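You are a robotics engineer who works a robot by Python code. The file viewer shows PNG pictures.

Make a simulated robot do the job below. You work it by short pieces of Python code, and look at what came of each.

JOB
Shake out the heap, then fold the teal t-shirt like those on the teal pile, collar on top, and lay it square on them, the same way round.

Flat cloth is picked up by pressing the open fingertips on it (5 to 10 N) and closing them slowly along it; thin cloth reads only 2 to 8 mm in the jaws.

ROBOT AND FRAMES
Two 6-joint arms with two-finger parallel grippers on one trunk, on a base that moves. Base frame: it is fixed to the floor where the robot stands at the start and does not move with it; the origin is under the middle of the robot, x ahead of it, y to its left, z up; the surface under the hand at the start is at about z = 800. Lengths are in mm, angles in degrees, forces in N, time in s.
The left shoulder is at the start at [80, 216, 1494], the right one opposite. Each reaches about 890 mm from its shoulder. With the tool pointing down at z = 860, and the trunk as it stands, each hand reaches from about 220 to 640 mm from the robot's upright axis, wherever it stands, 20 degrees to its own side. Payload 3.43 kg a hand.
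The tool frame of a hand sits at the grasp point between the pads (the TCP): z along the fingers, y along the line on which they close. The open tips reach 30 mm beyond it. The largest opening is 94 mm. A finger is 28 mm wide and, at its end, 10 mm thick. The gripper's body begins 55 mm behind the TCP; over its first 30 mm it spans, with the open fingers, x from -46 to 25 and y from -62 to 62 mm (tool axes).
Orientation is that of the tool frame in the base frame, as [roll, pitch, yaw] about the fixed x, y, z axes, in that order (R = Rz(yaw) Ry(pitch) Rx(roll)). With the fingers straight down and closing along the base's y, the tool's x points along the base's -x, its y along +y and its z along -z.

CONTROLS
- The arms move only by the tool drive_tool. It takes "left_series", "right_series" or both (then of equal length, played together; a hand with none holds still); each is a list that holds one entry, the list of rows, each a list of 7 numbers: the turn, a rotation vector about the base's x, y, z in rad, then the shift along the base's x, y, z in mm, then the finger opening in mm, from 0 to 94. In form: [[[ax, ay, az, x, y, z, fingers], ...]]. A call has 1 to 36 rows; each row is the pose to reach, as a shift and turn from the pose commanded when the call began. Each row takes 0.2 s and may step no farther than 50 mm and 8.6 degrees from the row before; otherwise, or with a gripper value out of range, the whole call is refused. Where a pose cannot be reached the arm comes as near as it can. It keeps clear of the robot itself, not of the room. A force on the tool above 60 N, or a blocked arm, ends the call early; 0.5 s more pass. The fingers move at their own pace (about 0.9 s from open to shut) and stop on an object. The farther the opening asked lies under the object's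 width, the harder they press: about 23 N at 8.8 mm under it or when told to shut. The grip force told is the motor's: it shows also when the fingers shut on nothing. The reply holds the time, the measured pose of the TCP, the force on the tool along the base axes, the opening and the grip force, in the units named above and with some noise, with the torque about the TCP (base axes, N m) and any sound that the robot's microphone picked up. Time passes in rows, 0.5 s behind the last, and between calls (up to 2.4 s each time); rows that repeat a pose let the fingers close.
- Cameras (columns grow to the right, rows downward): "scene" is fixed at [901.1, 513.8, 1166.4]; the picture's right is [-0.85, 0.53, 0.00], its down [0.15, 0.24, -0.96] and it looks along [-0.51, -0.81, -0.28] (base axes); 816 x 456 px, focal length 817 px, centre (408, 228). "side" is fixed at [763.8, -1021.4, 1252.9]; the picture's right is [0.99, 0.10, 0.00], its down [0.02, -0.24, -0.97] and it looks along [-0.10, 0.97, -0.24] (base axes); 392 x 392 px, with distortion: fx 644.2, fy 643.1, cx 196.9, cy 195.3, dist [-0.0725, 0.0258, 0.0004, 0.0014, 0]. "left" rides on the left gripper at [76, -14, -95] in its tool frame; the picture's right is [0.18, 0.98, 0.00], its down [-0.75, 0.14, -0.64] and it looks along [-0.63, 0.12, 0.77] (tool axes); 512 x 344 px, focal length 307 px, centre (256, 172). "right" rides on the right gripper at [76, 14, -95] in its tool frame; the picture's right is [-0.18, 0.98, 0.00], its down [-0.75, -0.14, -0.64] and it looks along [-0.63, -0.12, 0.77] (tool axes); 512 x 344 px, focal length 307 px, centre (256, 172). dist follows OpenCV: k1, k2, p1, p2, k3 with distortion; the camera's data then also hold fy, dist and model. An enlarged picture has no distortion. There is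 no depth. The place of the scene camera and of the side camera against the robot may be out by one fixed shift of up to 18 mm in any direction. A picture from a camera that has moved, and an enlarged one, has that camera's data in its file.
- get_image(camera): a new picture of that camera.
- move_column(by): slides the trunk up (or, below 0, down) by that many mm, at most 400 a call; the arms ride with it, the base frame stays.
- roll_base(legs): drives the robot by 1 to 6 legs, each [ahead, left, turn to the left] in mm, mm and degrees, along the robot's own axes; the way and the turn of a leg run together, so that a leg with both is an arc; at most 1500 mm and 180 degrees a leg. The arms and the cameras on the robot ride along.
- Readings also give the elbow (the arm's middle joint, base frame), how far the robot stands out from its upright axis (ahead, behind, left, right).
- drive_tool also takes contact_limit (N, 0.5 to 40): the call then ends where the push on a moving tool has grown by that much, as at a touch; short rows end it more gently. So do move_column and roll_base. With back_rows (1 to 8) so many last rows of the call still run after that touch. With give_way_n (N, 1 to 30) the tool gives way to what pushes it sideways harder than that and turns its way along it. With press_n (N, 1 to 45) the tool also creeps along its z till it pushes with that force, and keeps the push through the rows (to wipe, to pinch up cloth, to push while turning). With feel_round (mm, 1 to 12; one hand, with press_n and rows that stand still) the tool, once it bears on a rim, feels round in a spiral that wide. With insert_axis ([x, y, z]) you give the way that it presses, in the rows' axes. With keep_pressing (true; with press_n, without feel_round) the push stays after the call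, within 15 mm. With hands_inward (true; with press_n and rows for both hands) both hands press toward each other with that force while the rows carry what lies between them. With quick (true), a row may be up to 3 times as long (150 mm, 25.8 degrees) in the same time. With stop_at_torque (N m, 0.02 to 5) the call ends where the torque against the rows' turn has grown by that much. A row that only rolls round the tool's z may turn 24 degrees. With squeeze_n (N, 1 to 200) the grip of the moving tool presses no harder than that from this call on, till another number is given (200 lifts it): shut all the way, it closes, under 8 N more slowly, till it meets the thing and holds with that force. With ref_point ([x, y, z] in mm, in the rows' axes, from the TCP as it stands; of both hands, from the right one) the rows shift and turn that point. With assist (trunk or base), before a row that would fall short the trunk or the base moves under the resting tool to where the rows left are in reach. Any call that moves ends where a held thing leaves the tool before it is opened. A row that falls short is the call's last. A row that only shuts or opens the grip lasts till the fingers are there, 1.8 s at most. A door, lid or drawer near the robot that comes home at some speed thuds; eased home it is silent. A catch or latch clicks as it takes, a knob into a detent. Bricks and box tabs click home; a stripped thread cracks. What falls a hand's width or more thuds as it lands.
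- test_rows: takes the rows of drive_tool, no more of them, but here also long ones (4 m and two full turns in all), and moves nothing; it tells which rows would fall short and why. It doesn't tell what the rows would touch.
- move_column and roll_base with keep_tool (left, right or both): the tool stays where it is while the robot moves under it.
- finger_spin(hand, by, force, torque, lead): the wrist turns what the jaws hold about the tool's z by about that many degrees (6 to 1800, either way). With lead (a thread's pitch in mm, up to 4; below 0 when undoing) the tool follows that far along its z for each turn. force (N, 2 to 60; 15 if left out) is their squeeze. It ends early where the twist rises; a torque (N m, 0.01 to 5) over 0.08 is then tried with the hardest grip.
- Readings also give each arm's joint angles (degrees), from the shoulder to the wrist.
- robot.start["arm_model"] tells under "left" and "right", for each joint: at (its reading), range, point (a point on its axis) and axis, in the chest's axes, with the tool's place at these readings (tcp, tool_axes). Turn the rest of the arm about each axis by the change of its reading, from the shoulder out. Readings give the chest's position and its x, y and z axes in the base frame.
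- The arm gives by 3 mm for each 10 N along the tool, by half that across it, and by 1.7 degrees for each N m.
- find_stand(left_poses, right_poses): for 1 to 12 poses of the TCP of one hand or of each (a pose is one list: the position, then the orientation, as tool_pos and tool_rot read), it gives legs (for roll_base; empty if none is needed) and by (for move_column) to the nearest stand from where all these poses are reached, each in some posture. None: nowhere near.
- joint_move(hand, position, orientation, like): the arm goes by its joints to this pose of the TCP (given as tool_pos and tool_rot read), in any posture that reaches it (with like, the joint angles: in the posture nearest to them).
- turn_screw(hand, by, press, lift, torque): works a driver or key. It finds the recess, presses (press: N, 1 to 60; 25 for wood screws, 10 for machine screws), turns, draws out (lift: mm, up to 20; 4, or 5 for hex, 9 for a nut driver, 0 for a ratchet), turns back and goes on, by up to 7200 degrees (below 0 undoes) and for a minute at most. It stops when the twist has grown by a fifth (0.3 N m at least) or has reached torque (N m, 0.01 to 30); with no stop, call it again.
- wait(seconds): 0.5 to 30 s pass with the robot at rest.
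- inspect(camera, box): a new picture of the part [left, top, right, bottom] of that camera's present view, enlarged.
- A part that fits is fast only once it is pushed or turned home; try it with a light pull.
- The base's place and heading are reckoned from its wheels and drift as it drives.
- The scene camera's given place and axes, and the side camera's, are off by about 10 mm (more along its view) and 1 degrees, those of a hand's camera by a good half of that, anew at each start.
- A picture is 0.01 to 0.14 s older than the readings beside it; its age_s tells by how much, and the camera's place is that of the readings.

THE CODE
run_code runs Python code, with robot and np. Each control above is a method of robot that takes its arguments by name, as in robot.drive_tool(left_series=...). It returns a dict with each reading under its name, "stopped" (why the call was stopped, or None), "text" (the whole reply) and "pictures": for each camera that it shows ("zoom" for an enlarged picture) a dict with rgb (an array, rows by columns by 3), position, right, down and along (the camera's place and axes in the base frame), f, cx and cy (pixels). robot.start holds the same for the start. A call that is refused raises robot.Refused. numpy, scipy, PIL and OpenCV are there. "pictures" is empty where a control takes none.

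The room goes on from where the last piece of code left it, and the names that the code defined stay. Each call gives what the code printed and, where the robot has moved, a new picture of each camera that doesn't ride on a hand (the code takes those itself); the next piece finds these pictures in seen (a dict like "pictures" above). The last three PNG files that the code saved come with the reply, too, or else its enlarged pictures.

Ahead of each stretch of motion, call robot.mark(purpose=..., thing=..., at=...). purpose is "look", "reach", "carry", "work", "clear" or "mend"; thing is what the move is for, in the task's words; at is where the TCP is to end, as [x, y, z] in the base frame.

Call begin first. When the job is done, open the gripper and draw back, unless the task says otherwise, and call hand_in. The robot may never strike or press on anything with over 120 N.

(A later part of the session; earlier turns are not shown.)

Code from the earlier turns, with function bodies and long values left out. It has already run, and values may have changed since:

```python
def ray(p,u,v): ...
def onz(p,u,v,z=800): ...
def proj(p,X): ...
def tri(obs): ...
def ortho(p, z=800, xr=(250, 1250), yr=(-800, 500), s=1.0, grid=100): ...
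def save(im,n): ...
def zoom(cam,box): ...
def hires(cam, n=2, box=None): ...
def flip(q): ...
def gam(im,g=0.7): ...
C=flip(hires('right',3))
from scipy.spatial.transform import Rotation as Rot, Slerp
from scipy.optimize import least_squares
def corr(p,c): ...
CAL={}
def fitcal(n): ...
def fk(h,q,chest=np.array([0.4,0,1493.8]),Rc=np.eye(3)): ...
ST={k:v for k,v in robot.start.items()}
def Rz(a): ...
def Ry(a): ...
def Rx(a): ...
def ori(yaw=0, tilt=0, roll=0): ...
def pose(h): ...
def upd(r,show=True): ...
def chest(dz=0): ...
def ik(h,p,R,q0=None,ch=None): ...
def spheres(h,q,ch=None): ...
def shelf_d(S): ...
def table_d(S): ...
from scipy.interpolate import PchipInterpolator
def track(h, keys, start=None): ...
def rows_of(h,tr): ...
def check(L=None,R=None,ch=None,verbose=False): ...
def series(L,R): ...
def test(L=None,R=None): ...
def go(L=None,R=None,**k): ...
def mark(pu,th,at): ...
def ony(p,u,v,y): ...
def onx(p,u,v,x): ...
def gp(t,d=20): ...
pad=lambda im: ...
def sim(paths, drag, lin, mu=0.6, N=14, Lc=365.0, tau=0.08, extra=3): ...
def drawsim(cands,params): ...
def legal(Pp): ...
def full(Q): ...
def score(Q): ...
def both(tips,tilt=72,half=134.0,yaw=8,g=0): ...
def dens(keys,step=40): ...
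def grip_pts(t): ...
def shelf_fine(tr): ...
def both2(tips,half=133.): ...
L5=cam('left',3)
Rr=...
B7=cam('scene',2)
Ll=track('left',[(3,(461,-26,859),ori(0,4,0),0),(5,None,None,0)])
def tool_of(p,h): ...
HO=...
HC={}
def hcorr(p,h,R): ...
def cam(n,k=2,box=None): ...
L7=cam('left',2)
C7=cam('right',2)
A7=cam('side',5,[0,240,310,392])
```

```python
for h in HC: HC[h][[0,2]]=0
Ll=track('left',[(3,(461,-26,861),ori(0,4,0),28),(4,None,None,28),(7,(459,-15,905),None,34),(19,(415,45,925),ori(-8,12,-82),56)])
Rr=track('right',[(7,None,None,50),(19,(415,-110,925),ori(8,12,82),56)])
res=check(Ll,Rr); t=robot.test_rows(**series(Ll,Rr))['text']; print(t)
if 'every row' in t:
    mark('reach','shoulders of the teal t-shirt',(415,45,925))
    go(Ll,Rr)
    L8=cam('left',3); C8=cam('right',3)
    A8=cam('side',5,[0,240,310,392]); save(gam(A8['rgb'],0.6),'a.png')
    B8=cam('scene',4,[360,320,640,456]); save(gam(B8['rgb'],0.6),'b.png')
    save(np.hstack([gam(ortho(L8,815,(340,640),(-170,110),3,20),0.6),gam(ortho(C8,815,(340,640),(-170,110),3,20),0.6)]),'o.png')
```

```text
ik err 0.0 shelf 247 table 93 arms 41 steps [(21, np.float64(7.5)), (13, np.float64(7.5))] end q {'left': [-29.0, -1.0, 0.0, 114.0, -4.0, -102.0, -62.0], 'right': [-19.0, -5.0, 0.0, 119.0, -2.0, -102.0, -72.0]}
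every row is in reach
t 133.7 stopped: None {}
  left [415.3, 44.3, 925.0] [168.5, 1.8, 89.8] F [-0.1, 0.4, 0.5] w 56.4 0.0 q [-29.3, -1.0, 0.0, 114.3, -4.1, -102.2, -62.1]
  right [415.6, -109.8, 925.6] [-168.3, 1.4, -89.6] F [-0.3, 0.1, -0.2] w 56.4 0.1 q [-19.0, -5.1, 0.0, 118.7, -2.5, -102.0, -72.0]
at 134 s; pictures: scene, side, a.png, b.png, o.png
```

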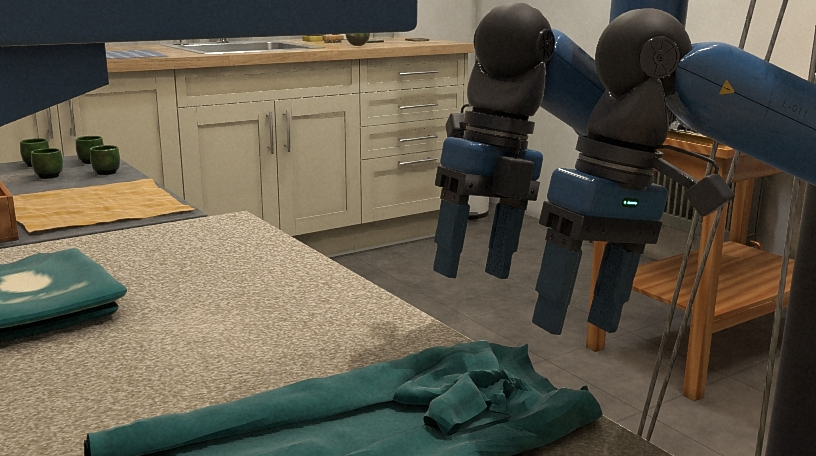

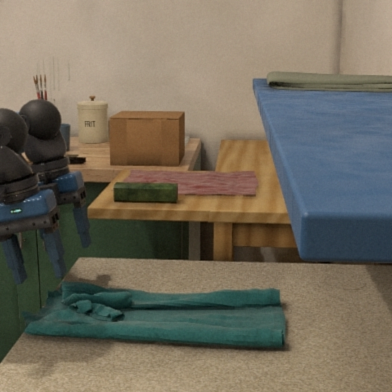

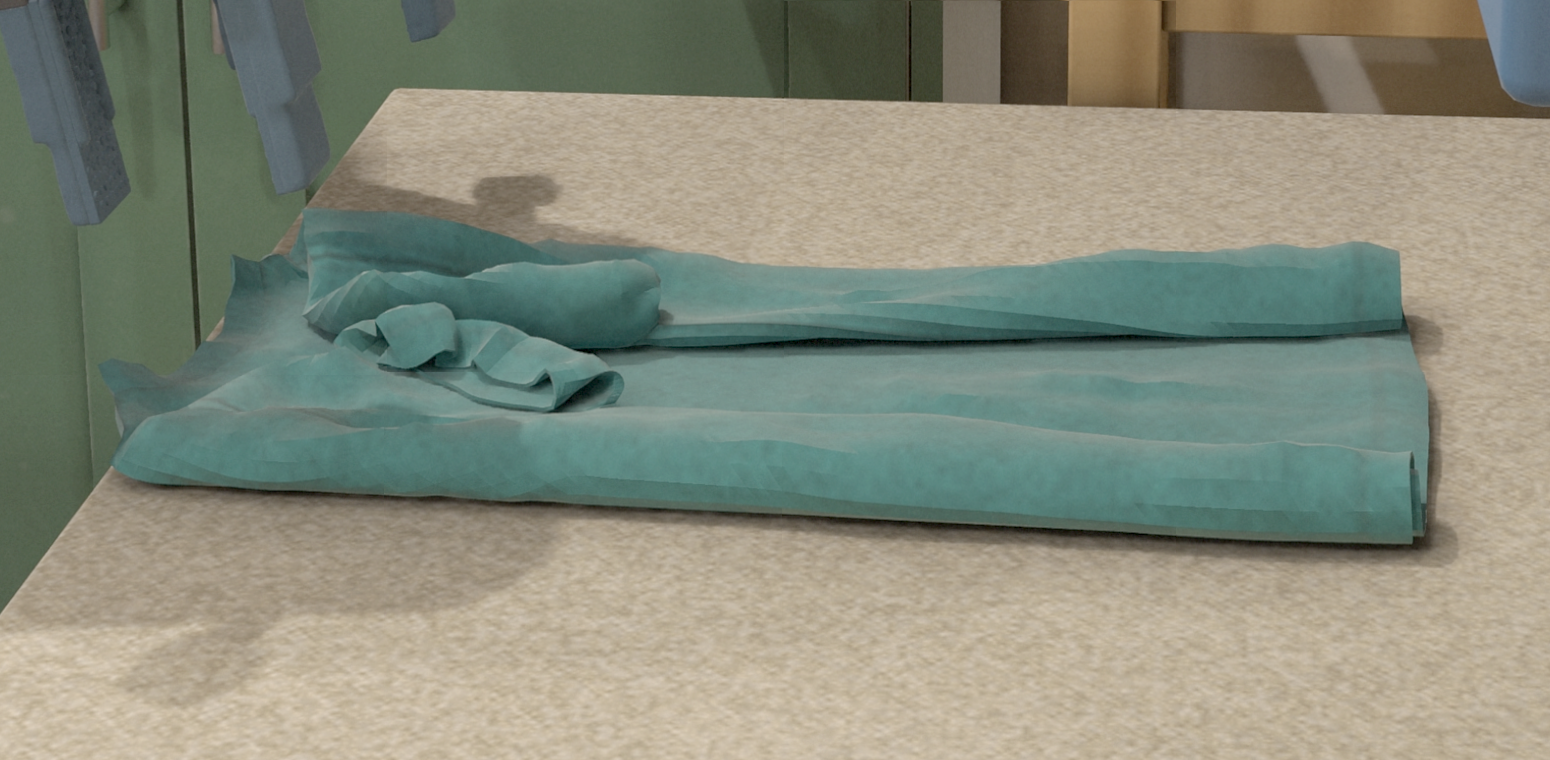

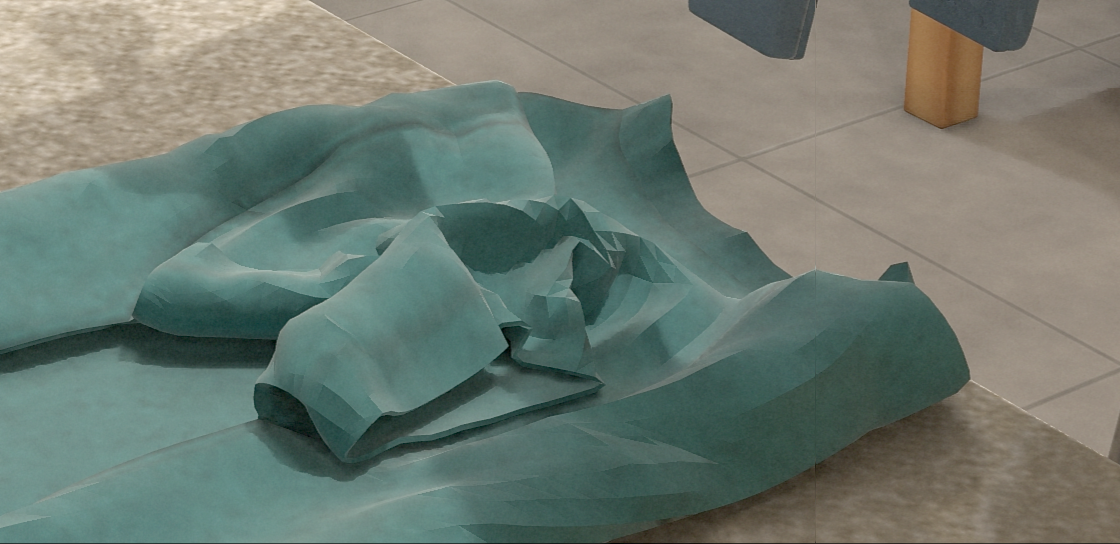

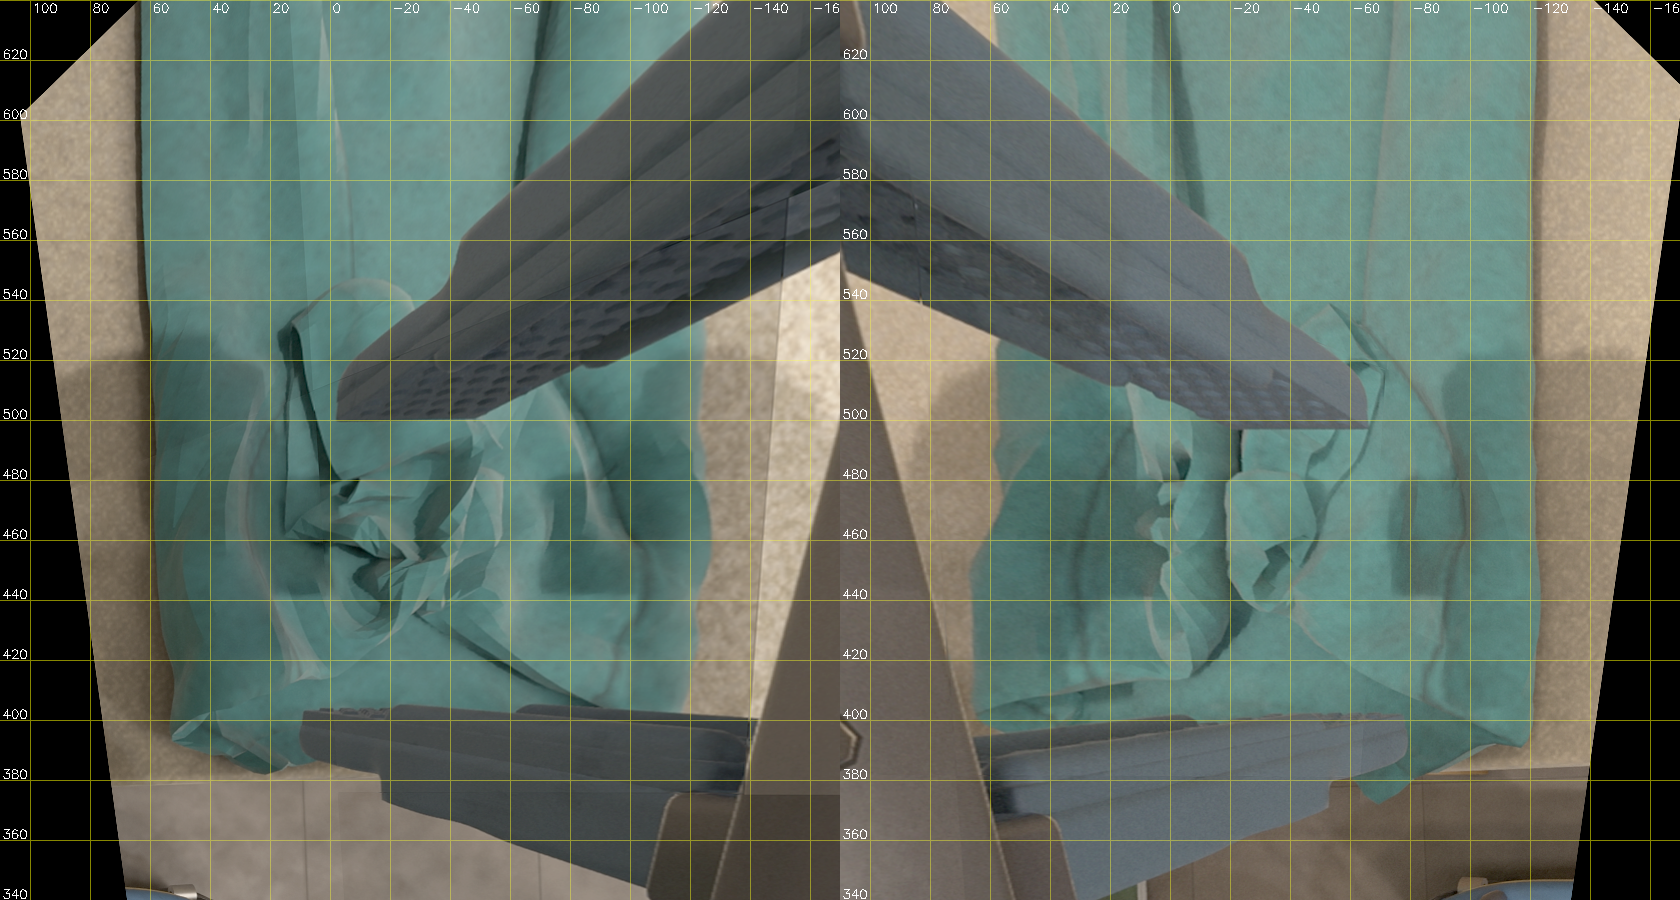

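```python
def edge_pose(s,x,y,z,tilt,w,yaw=6):
    # pose with the upper finger's pad edge at (x,y,z)
    Rm=ori(-s*yaw,tilt,-s*90); up=Rm[:,1]*np.sign(Rm[2,1])
    return np.array([x,y,z])-30*Rm[:,2]-up*w/2,Rm
YL,YR=38,-98
a,Ra=edge_pose(1,425,YL,880,36,88); b,Rb=edge_pose(1,426,YL,815,50,88)
Ll=track('left',[(5,a,Ra,88),(10,b,Rb,88)])
a,Ra=edge_pose(-1,425,YR,880,36,88); b,Rb=edge_pose(-1,426,YR,815,50,88)
Rr=track('right',[(5,a,Ra,88),(10,b,Rb,88)])
for t in Ll:
    up=t[1][:,1]*np.sign(t[1][2,1]); print((t[0]+30*t[1][:,2]-up*t[2]/2).round(),(t[0]+30*t[1][:,2]+up*t[2]/2).round())
res=check(Ll,Rr); t=robot.test_rows(**series(Ll,Rr))['text']; print(t)
a,Ra=edge_pose(1,380,YL,804,50,88); b,Rb=edge_pose(-1,380,YR,804,50,88)
test(Ll+[(a,Ra,88)],Rr+[(b,Rb,88)])
```

```text
[381.  44. 880.] [441.  43. 898.]
[369.  44. 869.] [433.  42. 894.]
[360.  44. 857.] [428.  40. 890.]
[355.  45. 843.] [425.  39. 885.]
[354.  45. 828.] [425.  38. 880.]
[357.  45. 815.] [425.  38. 870.]
[359.  45. 800.] [425.  38. 858.]
[362.  44. 784.] [425.  38. 845.]
[366.  44. 766.] [425.  38. 831.]
[370.  44. 748.] [426.  38. 815.]
ik err 0.0 shelf 331 table 36 arms 41 steps [(18, np.float64(5.0)), (18, np.float64(5.0))] end q {'left': [-48.0, -20.0, 0.0, 96.0, -47.0, -45.0, -23.0], 'right': [-35.0, -26.0, 0.0, 100.0, -41.0, -35.0, -35.0]}
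every row is in reach
every row is in reach
at 134 s; pictures: scene, side
```

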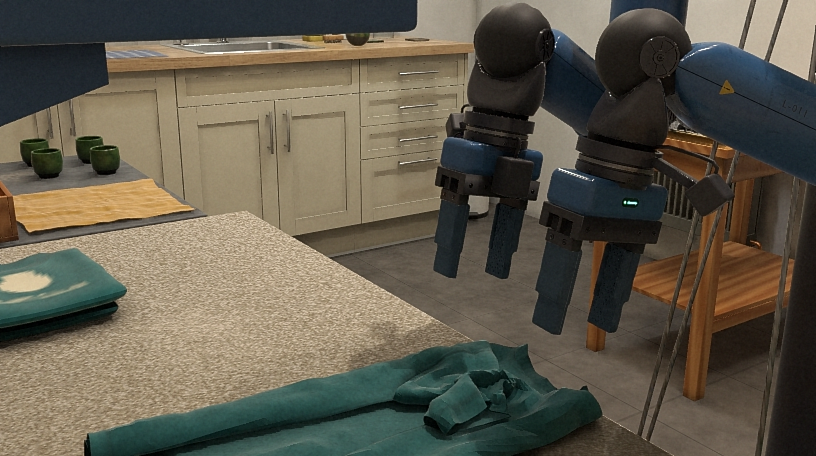

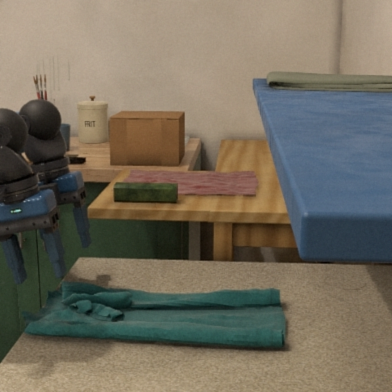

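```python
def pads(h):
    p,R=pose(h); w=ST[h+'_gripper_width']; up=R[:,1]*np.sign(R[2,1])
    return (p+30*R[:,2]+up*w/2).round(1),(p+30*R[:,2]-up*w/2).round(1)
mark('reach','shoulders of the teal t-shirt',Ll[-1][0])
go(Ll,Rr); print(pads('left'),pads('right'))
Ll=track('left',[(6,None,None,88)]); Rr=track('right',[(6,None,None,88)])
r=go(Ll,Rr,press_n=5,insert_axis=[0,0,-1]); print(pads('left'),pads('right'),r.get('left_mean force'),r.get('right_mean force'))
L8=cam('left',2); C8=cam('right',2); save(gam(np.hstack([np.rot90(L8['rgb'],-1),np.rot90(C8['rgb'],1)]),0.6),'l.png')
```

```text
t 136.0 stopped: None {}
  left [374.8, 43.2, 800.4] [129.8, 0.0, 84.2] F [-0.1, 1.5, 0.3] w 88.4 0.0 q [-48.6, -20.2, 0.0, 96.1, -47.2, -45.4, -22.2]
  right [374.9, -103.4, 799.8] [-129.9, 0.2, -84.0] F [-1.2, -0.9, 1.6] w 88.4 0.1 q [-34.6, -26.1, 0.0, 99.8, -40.7, -34.2, -35.1]
(array([425.9,  38. , 815.2]), array([369.6,  43.7, 747.2])) (array([426. , -98.1, 814.5]), array([ 369.6, -103.8,  746.6]))
t 137.6 stopped: None {}
  left [374.5, 43.5, 791.8] [129.8, 0.0, 84.2] F [0.7, 1.4, 1.7] w 88.5 0.5 q [-48.6, -19.7, 0.0, 94.1, -48.4, -44.4, -20.6]
  right [374.7, -103.4, 796.2] [-129.9, 0.2, -84.1] F [-3.1, -0.1, 1.6] w 88.4 0.2 q [-34.6, -25.9, 0.0, 99.0, -41.2, -33.8, -34.5]
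(array([425.6,  38.3, 806.6]), array([369.3,  44. , 738.6])) (array([425.8, -98.2, 810.9]), array([ 369.4, -103.8,  743. ])) [0.56, 1.18, 0.32] [-1.93, -0.43, 1.56]
at 138 s; pictures: scene, side, l.png
```

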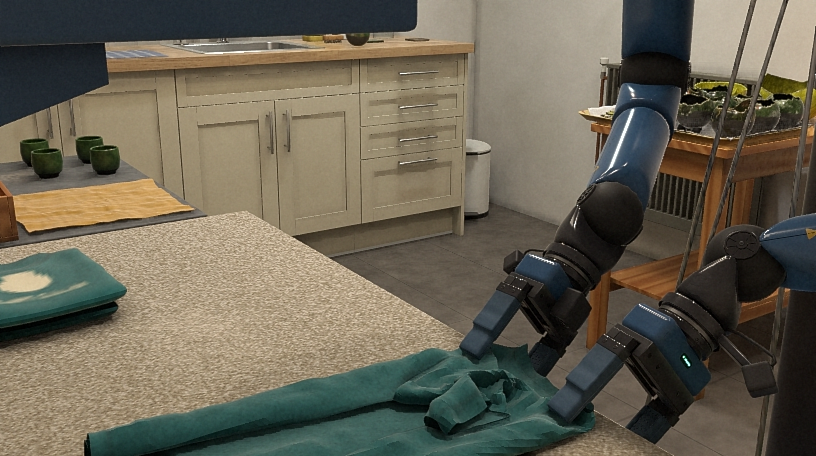

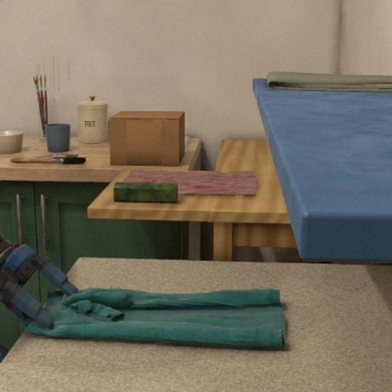

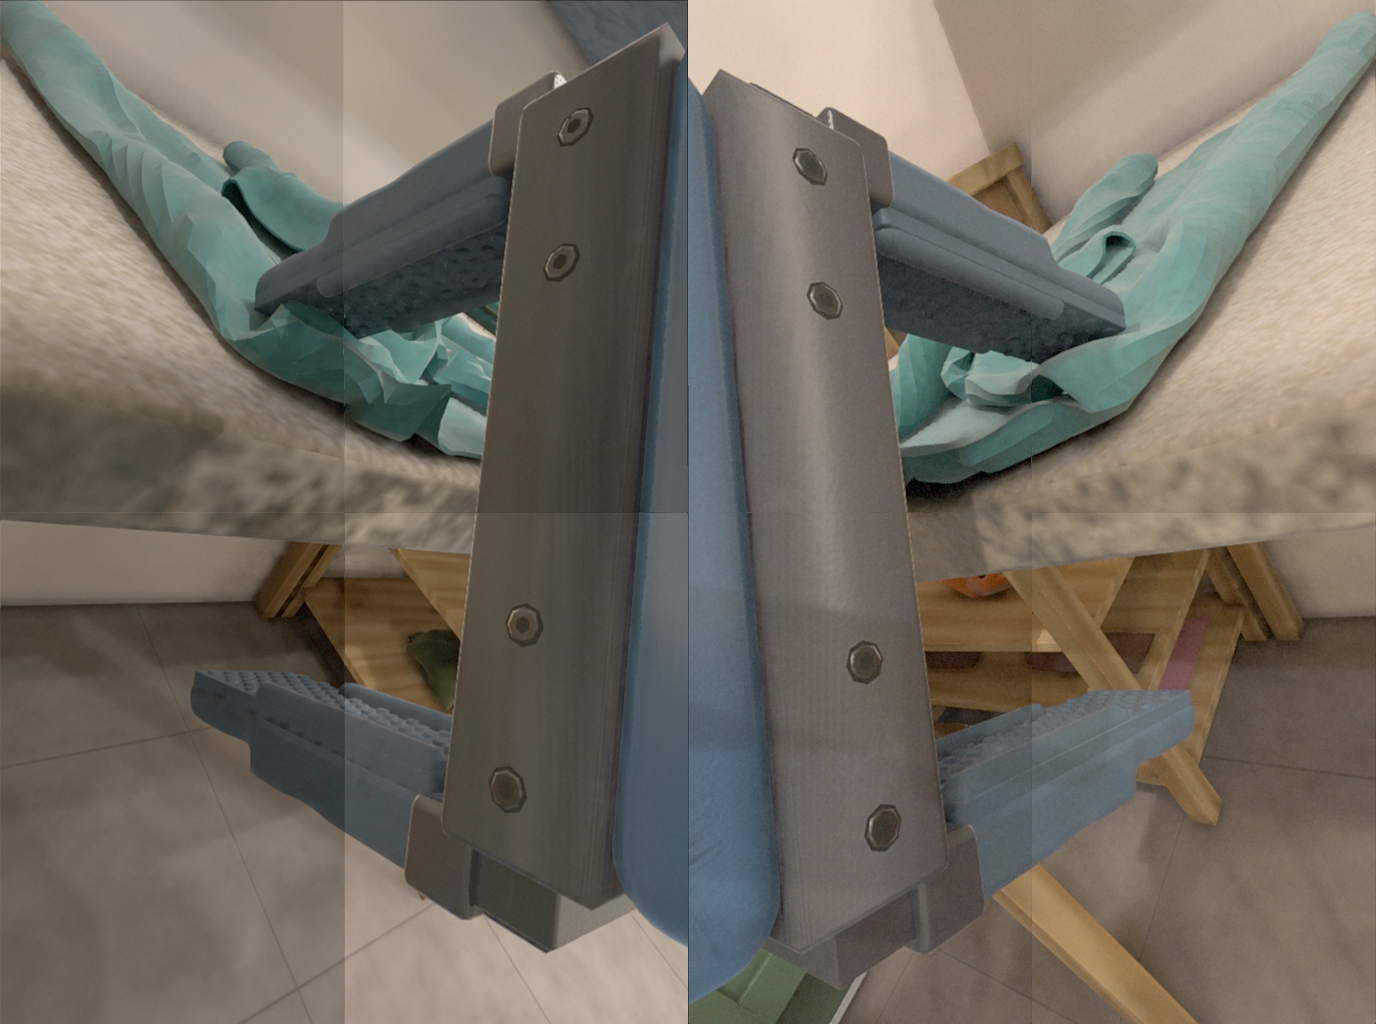

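```python
pl,_=pose('left'); pr,_=pose('right')
Ll=track('left',[(8,None,None,88),(17,pl+[-39,0,0],None,88)]); Rr=track('right',[(8,None,None,88),(17,pr+[-39,0,0],None,88)])
mark('work','slide the collar end of the teal t-shirt over the edge',Ll[-1][0])
r=go(Ll,Rr,press_n=5.5,insert_axis=[0,0,-1]); print(pads('left'),pads('right'))
L8=cam('left',2); C8=cam('right',2); save(gam(np.hstack([np.rot90(L8['rgb'],-1),np.rot90(C8['rgb'],1)]),0.6),'l.png')
A8=cam('side',5,[0,240,310,392]); save(gam(A8['rgb'],0.6),'a.png')
B8=cam('scene',4,[380,300,700,456]); save(gam(B8['rgb'],0.6),'b.png')
```

```text
t 141.6 stopped: None {}
  left [336.8, 42.9, 789.1] [129.3, 0.1, 84.3] F [4.5, 1.4, 5.5] w 89.8 3.3 q [-57.7, -22.8, 0.0, 95.4, -52.9, -49.8, -10.5]
  right [335.8, -103.5, 788.8] [-129.6, 0.2, -84.1] F [0.2, -0.7, 4.7] w 89.3 2.3 q [-44.0, -29.7, 0.0, 99.4, -50.7, -37.7, -19.3]
(array([388.2,  37.8, 804.8]), array([331.6,  43.3, 735.4])) (array([387.1, -98.3, 804.1]), array([ 330.5, -103.9,  735.3]))
at 142 s; pictures: scene, side, l.png, a.png, b.png
```

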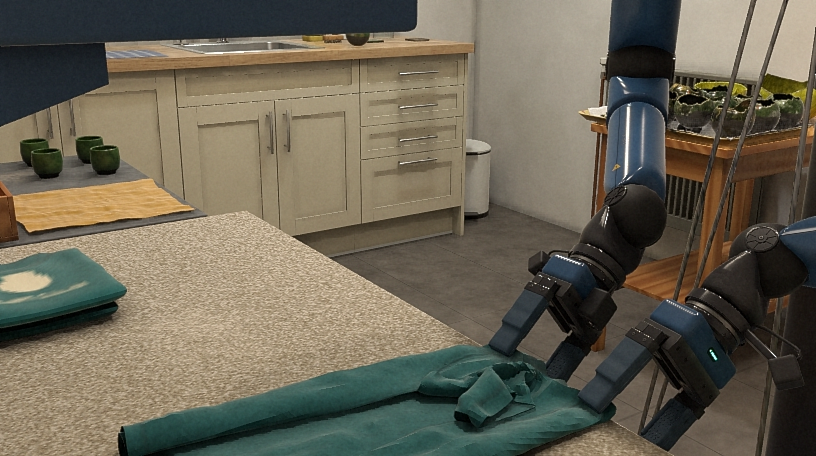

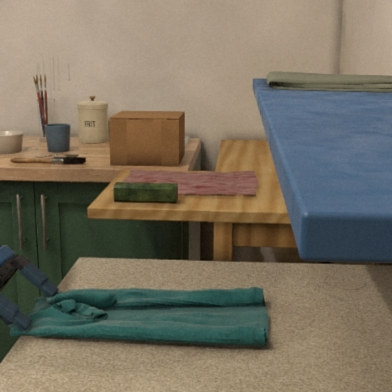

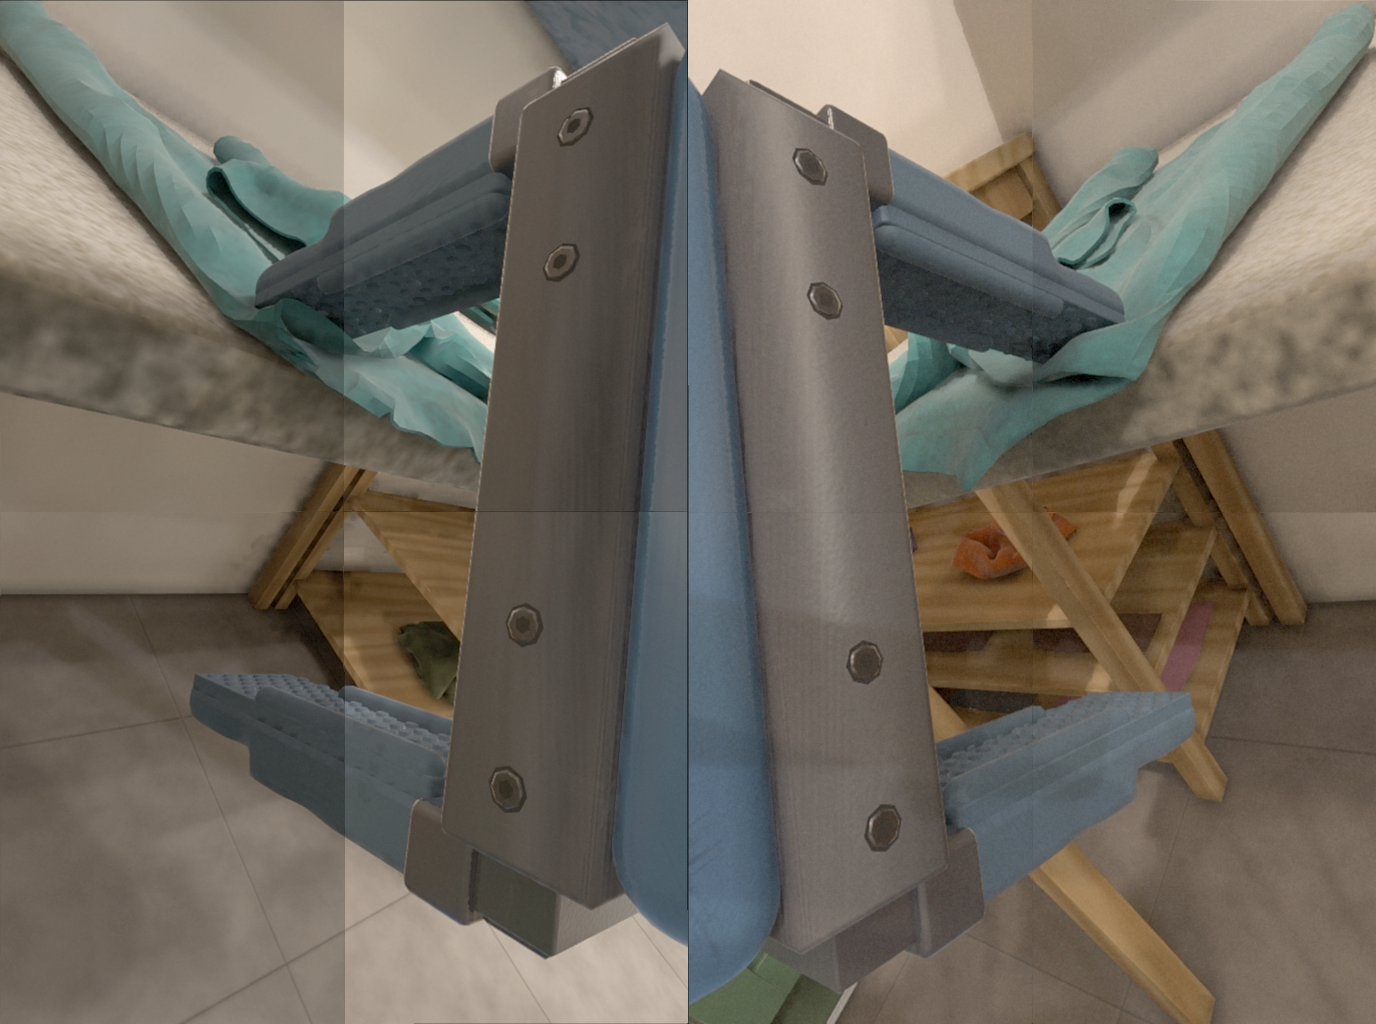

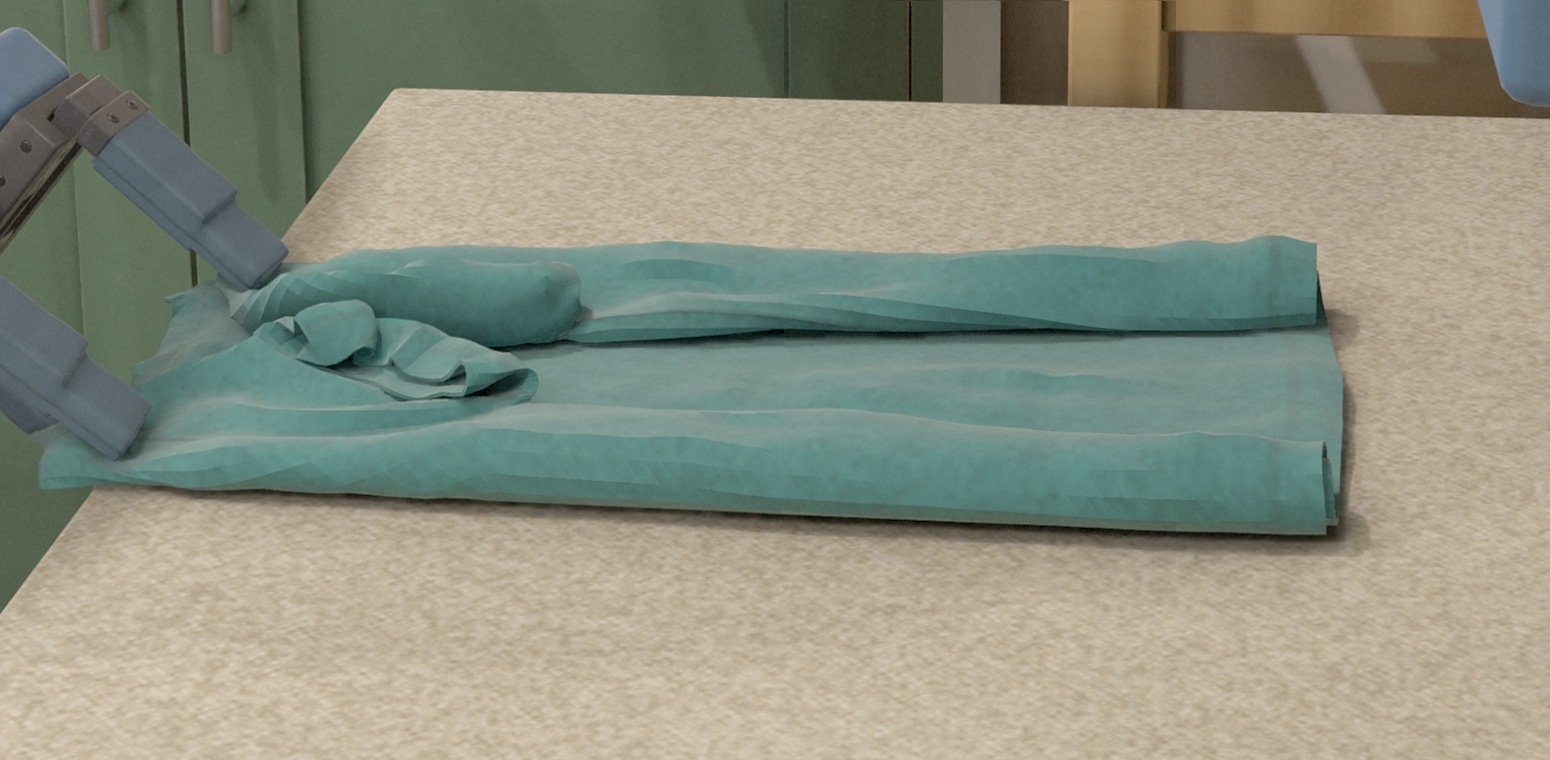

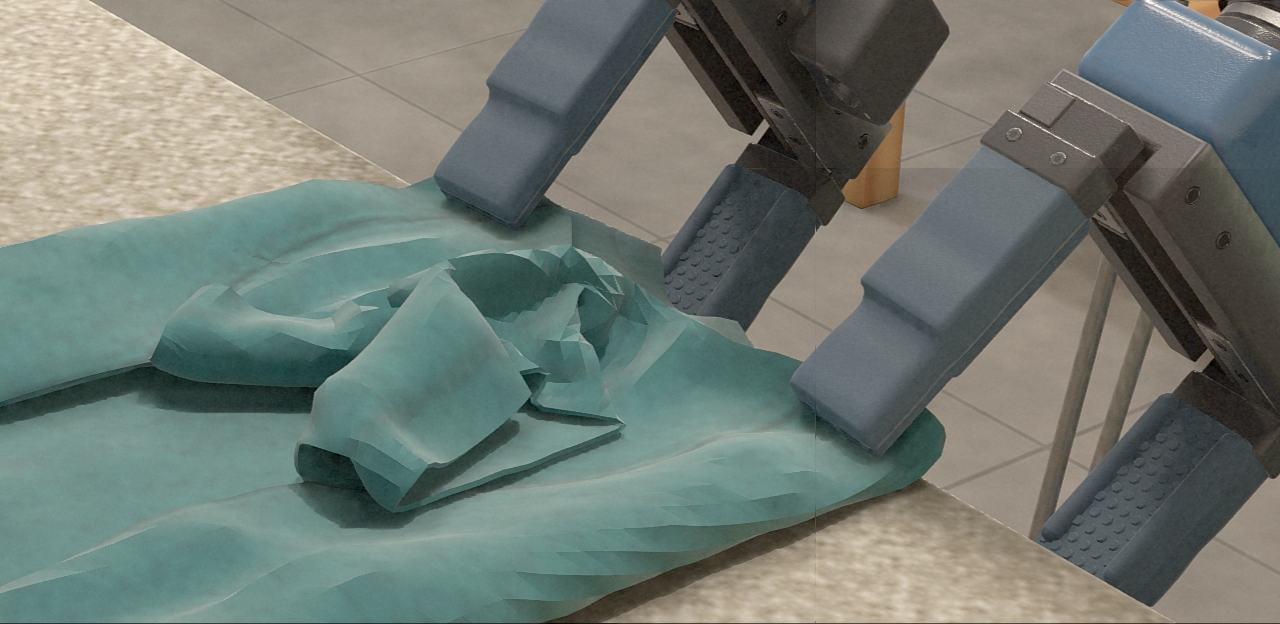

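```python
a,Ra=edge_pose(1,385,YL,816,50,0); b,Rb=edge_pose(-1,388,YR,816,50,0)
pl,_=pose('left'); pr,_=pose('right')
Ll=track('left',[(1,pl+[1,0,8],Ra,88),(6,a,Ra,44),(7,None,None,22),(8,None,None,0),(9,None,None,0)])
Rr=track('right',[(1,pr+[1,0,8],Rb,88),(6,b,Rb,44),(7,None,None,22),(8,None,None,0),(9,None,None,0)])
res=check(Ll,Rr)
mark('reach','shoulders of the teal t-shirt',a)
go(Ll,Rr)
L8=cam('left',2); C8=cam('right',2); save(gam(np.hstack([np.rot90(L8['rgb'],-1),np.rot90(C8['rgb'],1)]),0.6),'l.png')
A8=cam('side',5,[0,240,310,392]); save(gam(A8['rgb'],0.6),'a.png')
```

```text
ik err 0.0 shelf 451 table 80 arms 50 steps [(12, np.float64(0.8)), (12, np.float64(0.5))] end q {'left': [-52.0, -23.0, 0.0, 104.0, -44.0, -51.0, -25.0], 'right': [-37.0, -29.0, 0.0, 108.0, -38.0, -40.0, -38.0]}
t 149.2 stopped: None {}
  left [360.6, 41.0, 832.7] [130.6, 0.0, 83.9] F [0.0, 2.9, -0.6] w 5.4 5.1 q [-51.5, -22.9, 0.0, 104.4, -43.8, -51.4, -25.8]
  right [365.1, -100.5, 834.2] [-130.3, 0.1, -84.1] F [-1.7, 0.2, 0.8] w 4.6 23.3 q [-37.3, -28.8, 0.0, 108.1, -37.7, -40.5, -37.9]
at 149 s; pictures: scene, side, l.png, a.png
```

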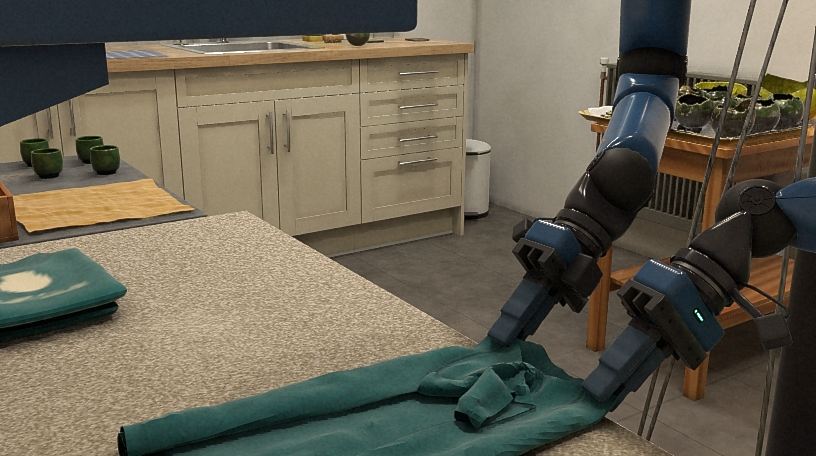

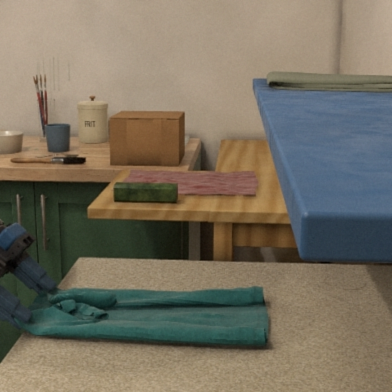

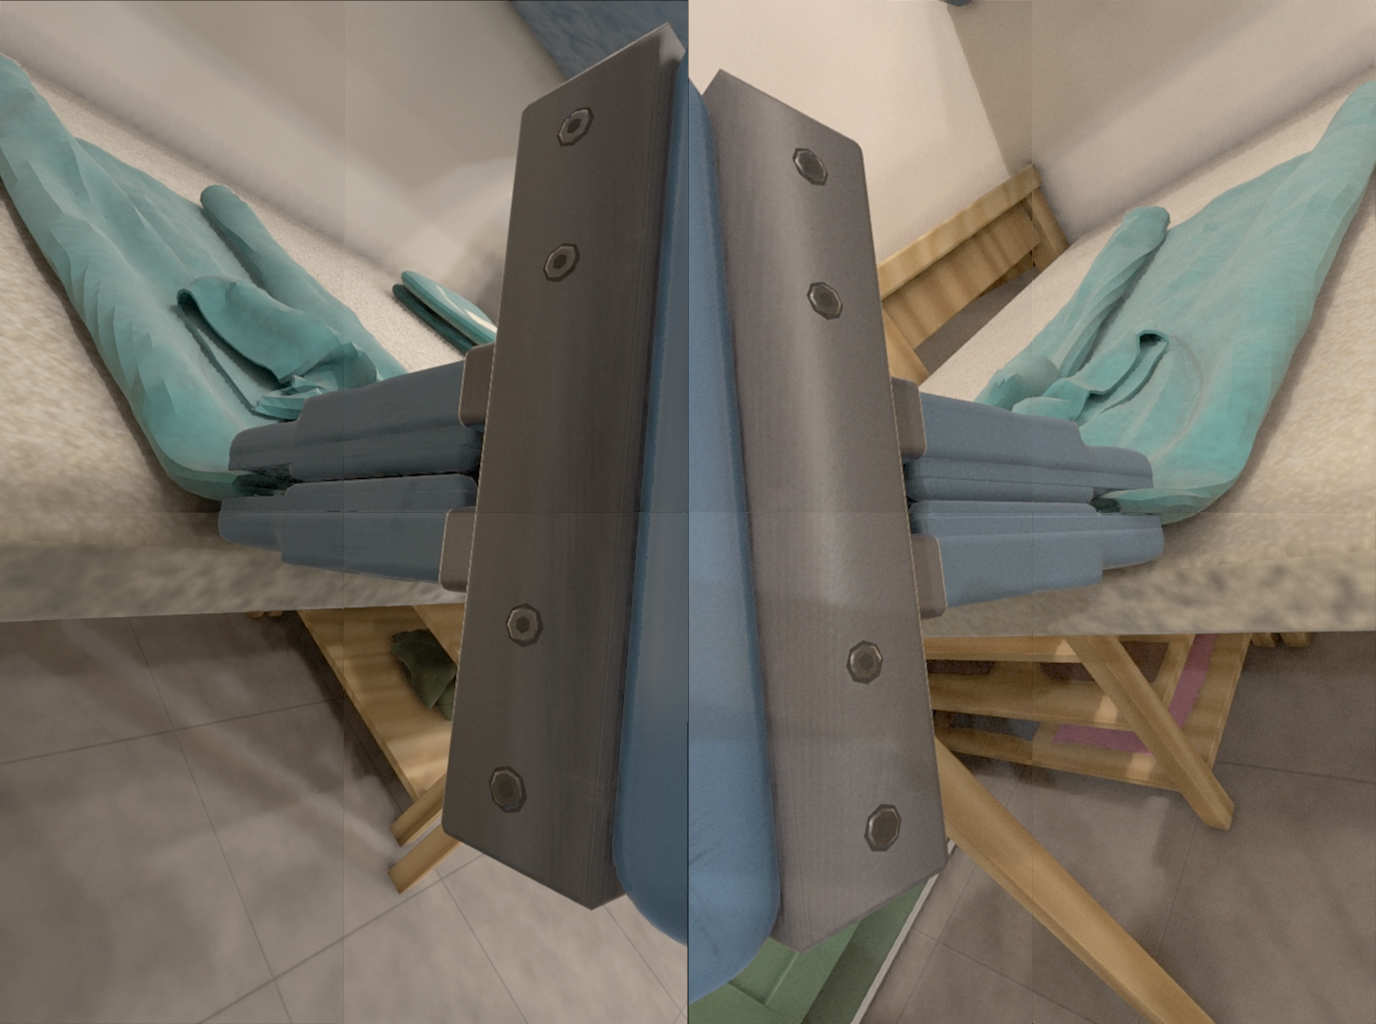

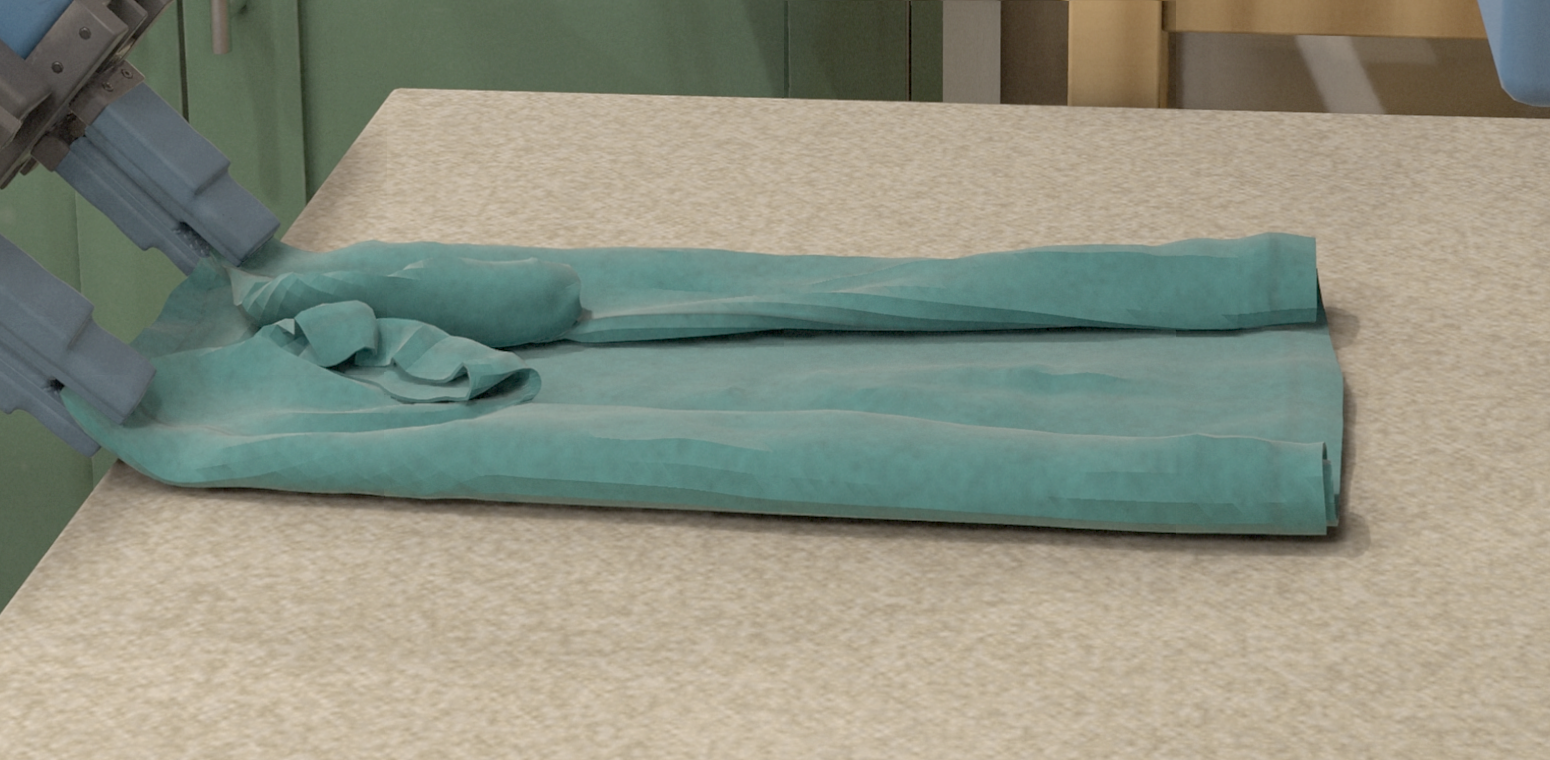

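```python
def pair(keys,yaw=6,g=0):
    k=np.array(keys,float); K=PchipInterpolator(k[:,0],k[:,1:])(np.arange(1,int(k[-1,0])+1))
    L=[];R=[]
    for x,z,t in K:
        for s,y,o in((1,YL,L),(-1,YR,R)):
            Rm=ori(0,t,-s*90); Rm=Rot.from_rotvec(np.radians(-s*yaw*np.sin(np.radians(max(t,50))))*Ry(-t)@np.array([1.,0,0])).as_matrix()@Rm if t<50 else ori(-s*yaw,t,-s*90)
            o.append((np.array([x,y,z])-30*Rm[:,2],Rm,g))
    return L,R
print(gp(pose('left'),30),gp(pose('right'),30))
Ll,Rr=pair([(0,386,921,50),(4,365,985,36),(8,362,1040,24),(9,362,1040,24)])
print(np.round(Ll[0][1][:,2],2),np.round(Ll[-1][1][:,2],2),np.round(Rr[-1][1][:,2],2))
res=check(Ll,Rr,ch=chest(105))
L2_,R2_=pair([(0,362,1040,24),(6,470,1000,2)]); res=check(L2_,R2_,ch=chest(105))
L2_,R2_=pair([(0,470,895,2),(6,548,848,-20)]); res=check(L2_,R2_)
print(ST['trunk travel left (down, up)'])
```

```text
[383.24916812  38.57950219 813.17677348] [387.85536893 -98.11441521 814.79633617]
[ 0.72 -0.08 -0.69] [ 0.41 -0.08 -0.91] [ 0.41  0.08 -0.91]
ik err 0.0 shelf 357 table 207 arms 50 steps [(126, np.float64(5.1)), (125, np.float64(5.1))] end q {'left': [-40.0, -14.0, 0.0, 131.0, -12.0, -95.0, -54.0], 'right': [-28.0, -20.0, 0.0, 136.0, -7.0, -92.0, -65.0]}
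ik err 0.0 shelf 213 table 261 arms 50 steps [(229, np.float64(29.5)), (227, np.float64(29.7))] end q {'left': [-23.0, 11.0, 0.0, 100.0, 4.0, -108.0, -66.0], 'right': [-14.0, 8.0, 0.0, 104.0, 4.0, -109.0, -74.0]}
ik err 0.0 shelf 88 table 90 arms 50 steps [(149, np.float64(51.4)), (145, np.float64(51.6))] end q {'left': [-16.0, 40.0, 0.0, 43.0, 10.0, -101.0, -73.0], 'right': [-10.0, 36.0, 0.0, 50.0, 8.0, -105.0, -78.0]}
[-729.0, 111.0]
at 149 s; pictures: none, as the robot has not moved
```

```python
mark('work','fold the teal t-shirt in half',Ll[-1][0])
upd(robot.move_column(by=105))
res=check(Ll,Rr); t=robot.test_rows(**series(Ll,Rr))['text']; print(t)
if 'every row' in t and ST['left_grasp_force']>4:
    go(Ll,Rr)
    A8=cam('side',3); save(gam(A8['rgb'],0.6),'a.png')
    B8=cam('scene',2); save(gam(B8['rgb'],0.6),'b.png')
```

```text
t 151.2 stopped: None {}
  left [361.2, 41.2, 937.3] [130.6, 0.0, 83.9] F [-0.8, 1.4, -0.1] w 5.3 4.3 q [-51.4, -22.8, 0.0, 104.3, -43.7, -51.3, -25.9]
  right [365.0, -100.1, 939.2] [-130.3, 0.1, -84.1] F [-0.6, -1.3, 0.8] w 4.5 23.1 q [-37.5, -28.8, 0.0, 108.1, -37.8, -40.6, -37.8]
ik err 0.0 shelf 357 table 207 arms 50 steps [(22, np.float64(5.1)), (21, np.float64(5.1))] end q {'left': [-40.0, -14.0, 0.0, 131.0, -12.0, -95.0, -54.0], 'right': [-28.0, -20.0, 0.0, 136.0, -7.0, -92.0, -65.0]}
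every row is in reach
t 154.0 stopped: None {}
  left [349.6, 40.8, 1067.5] [155.9, 4.3, 87.9] F [0.1, 0.1, -0.2] w 5.2 3.4 q [-40.2, -14.6, 0.0, 131.6, -11.5, -95.2, -54.2]
  right [349.7, -100.4, 1066.9] [-155.8, 4.1, -87.9] F [-0.9, -0.5, 0.1] w 4.4 22.7 q [-28.0, -20.4, 0.0, 135.9, -6.9, -91.9, -65.0]
at 154 s; pictures: scene, side, a.png, b.png
```

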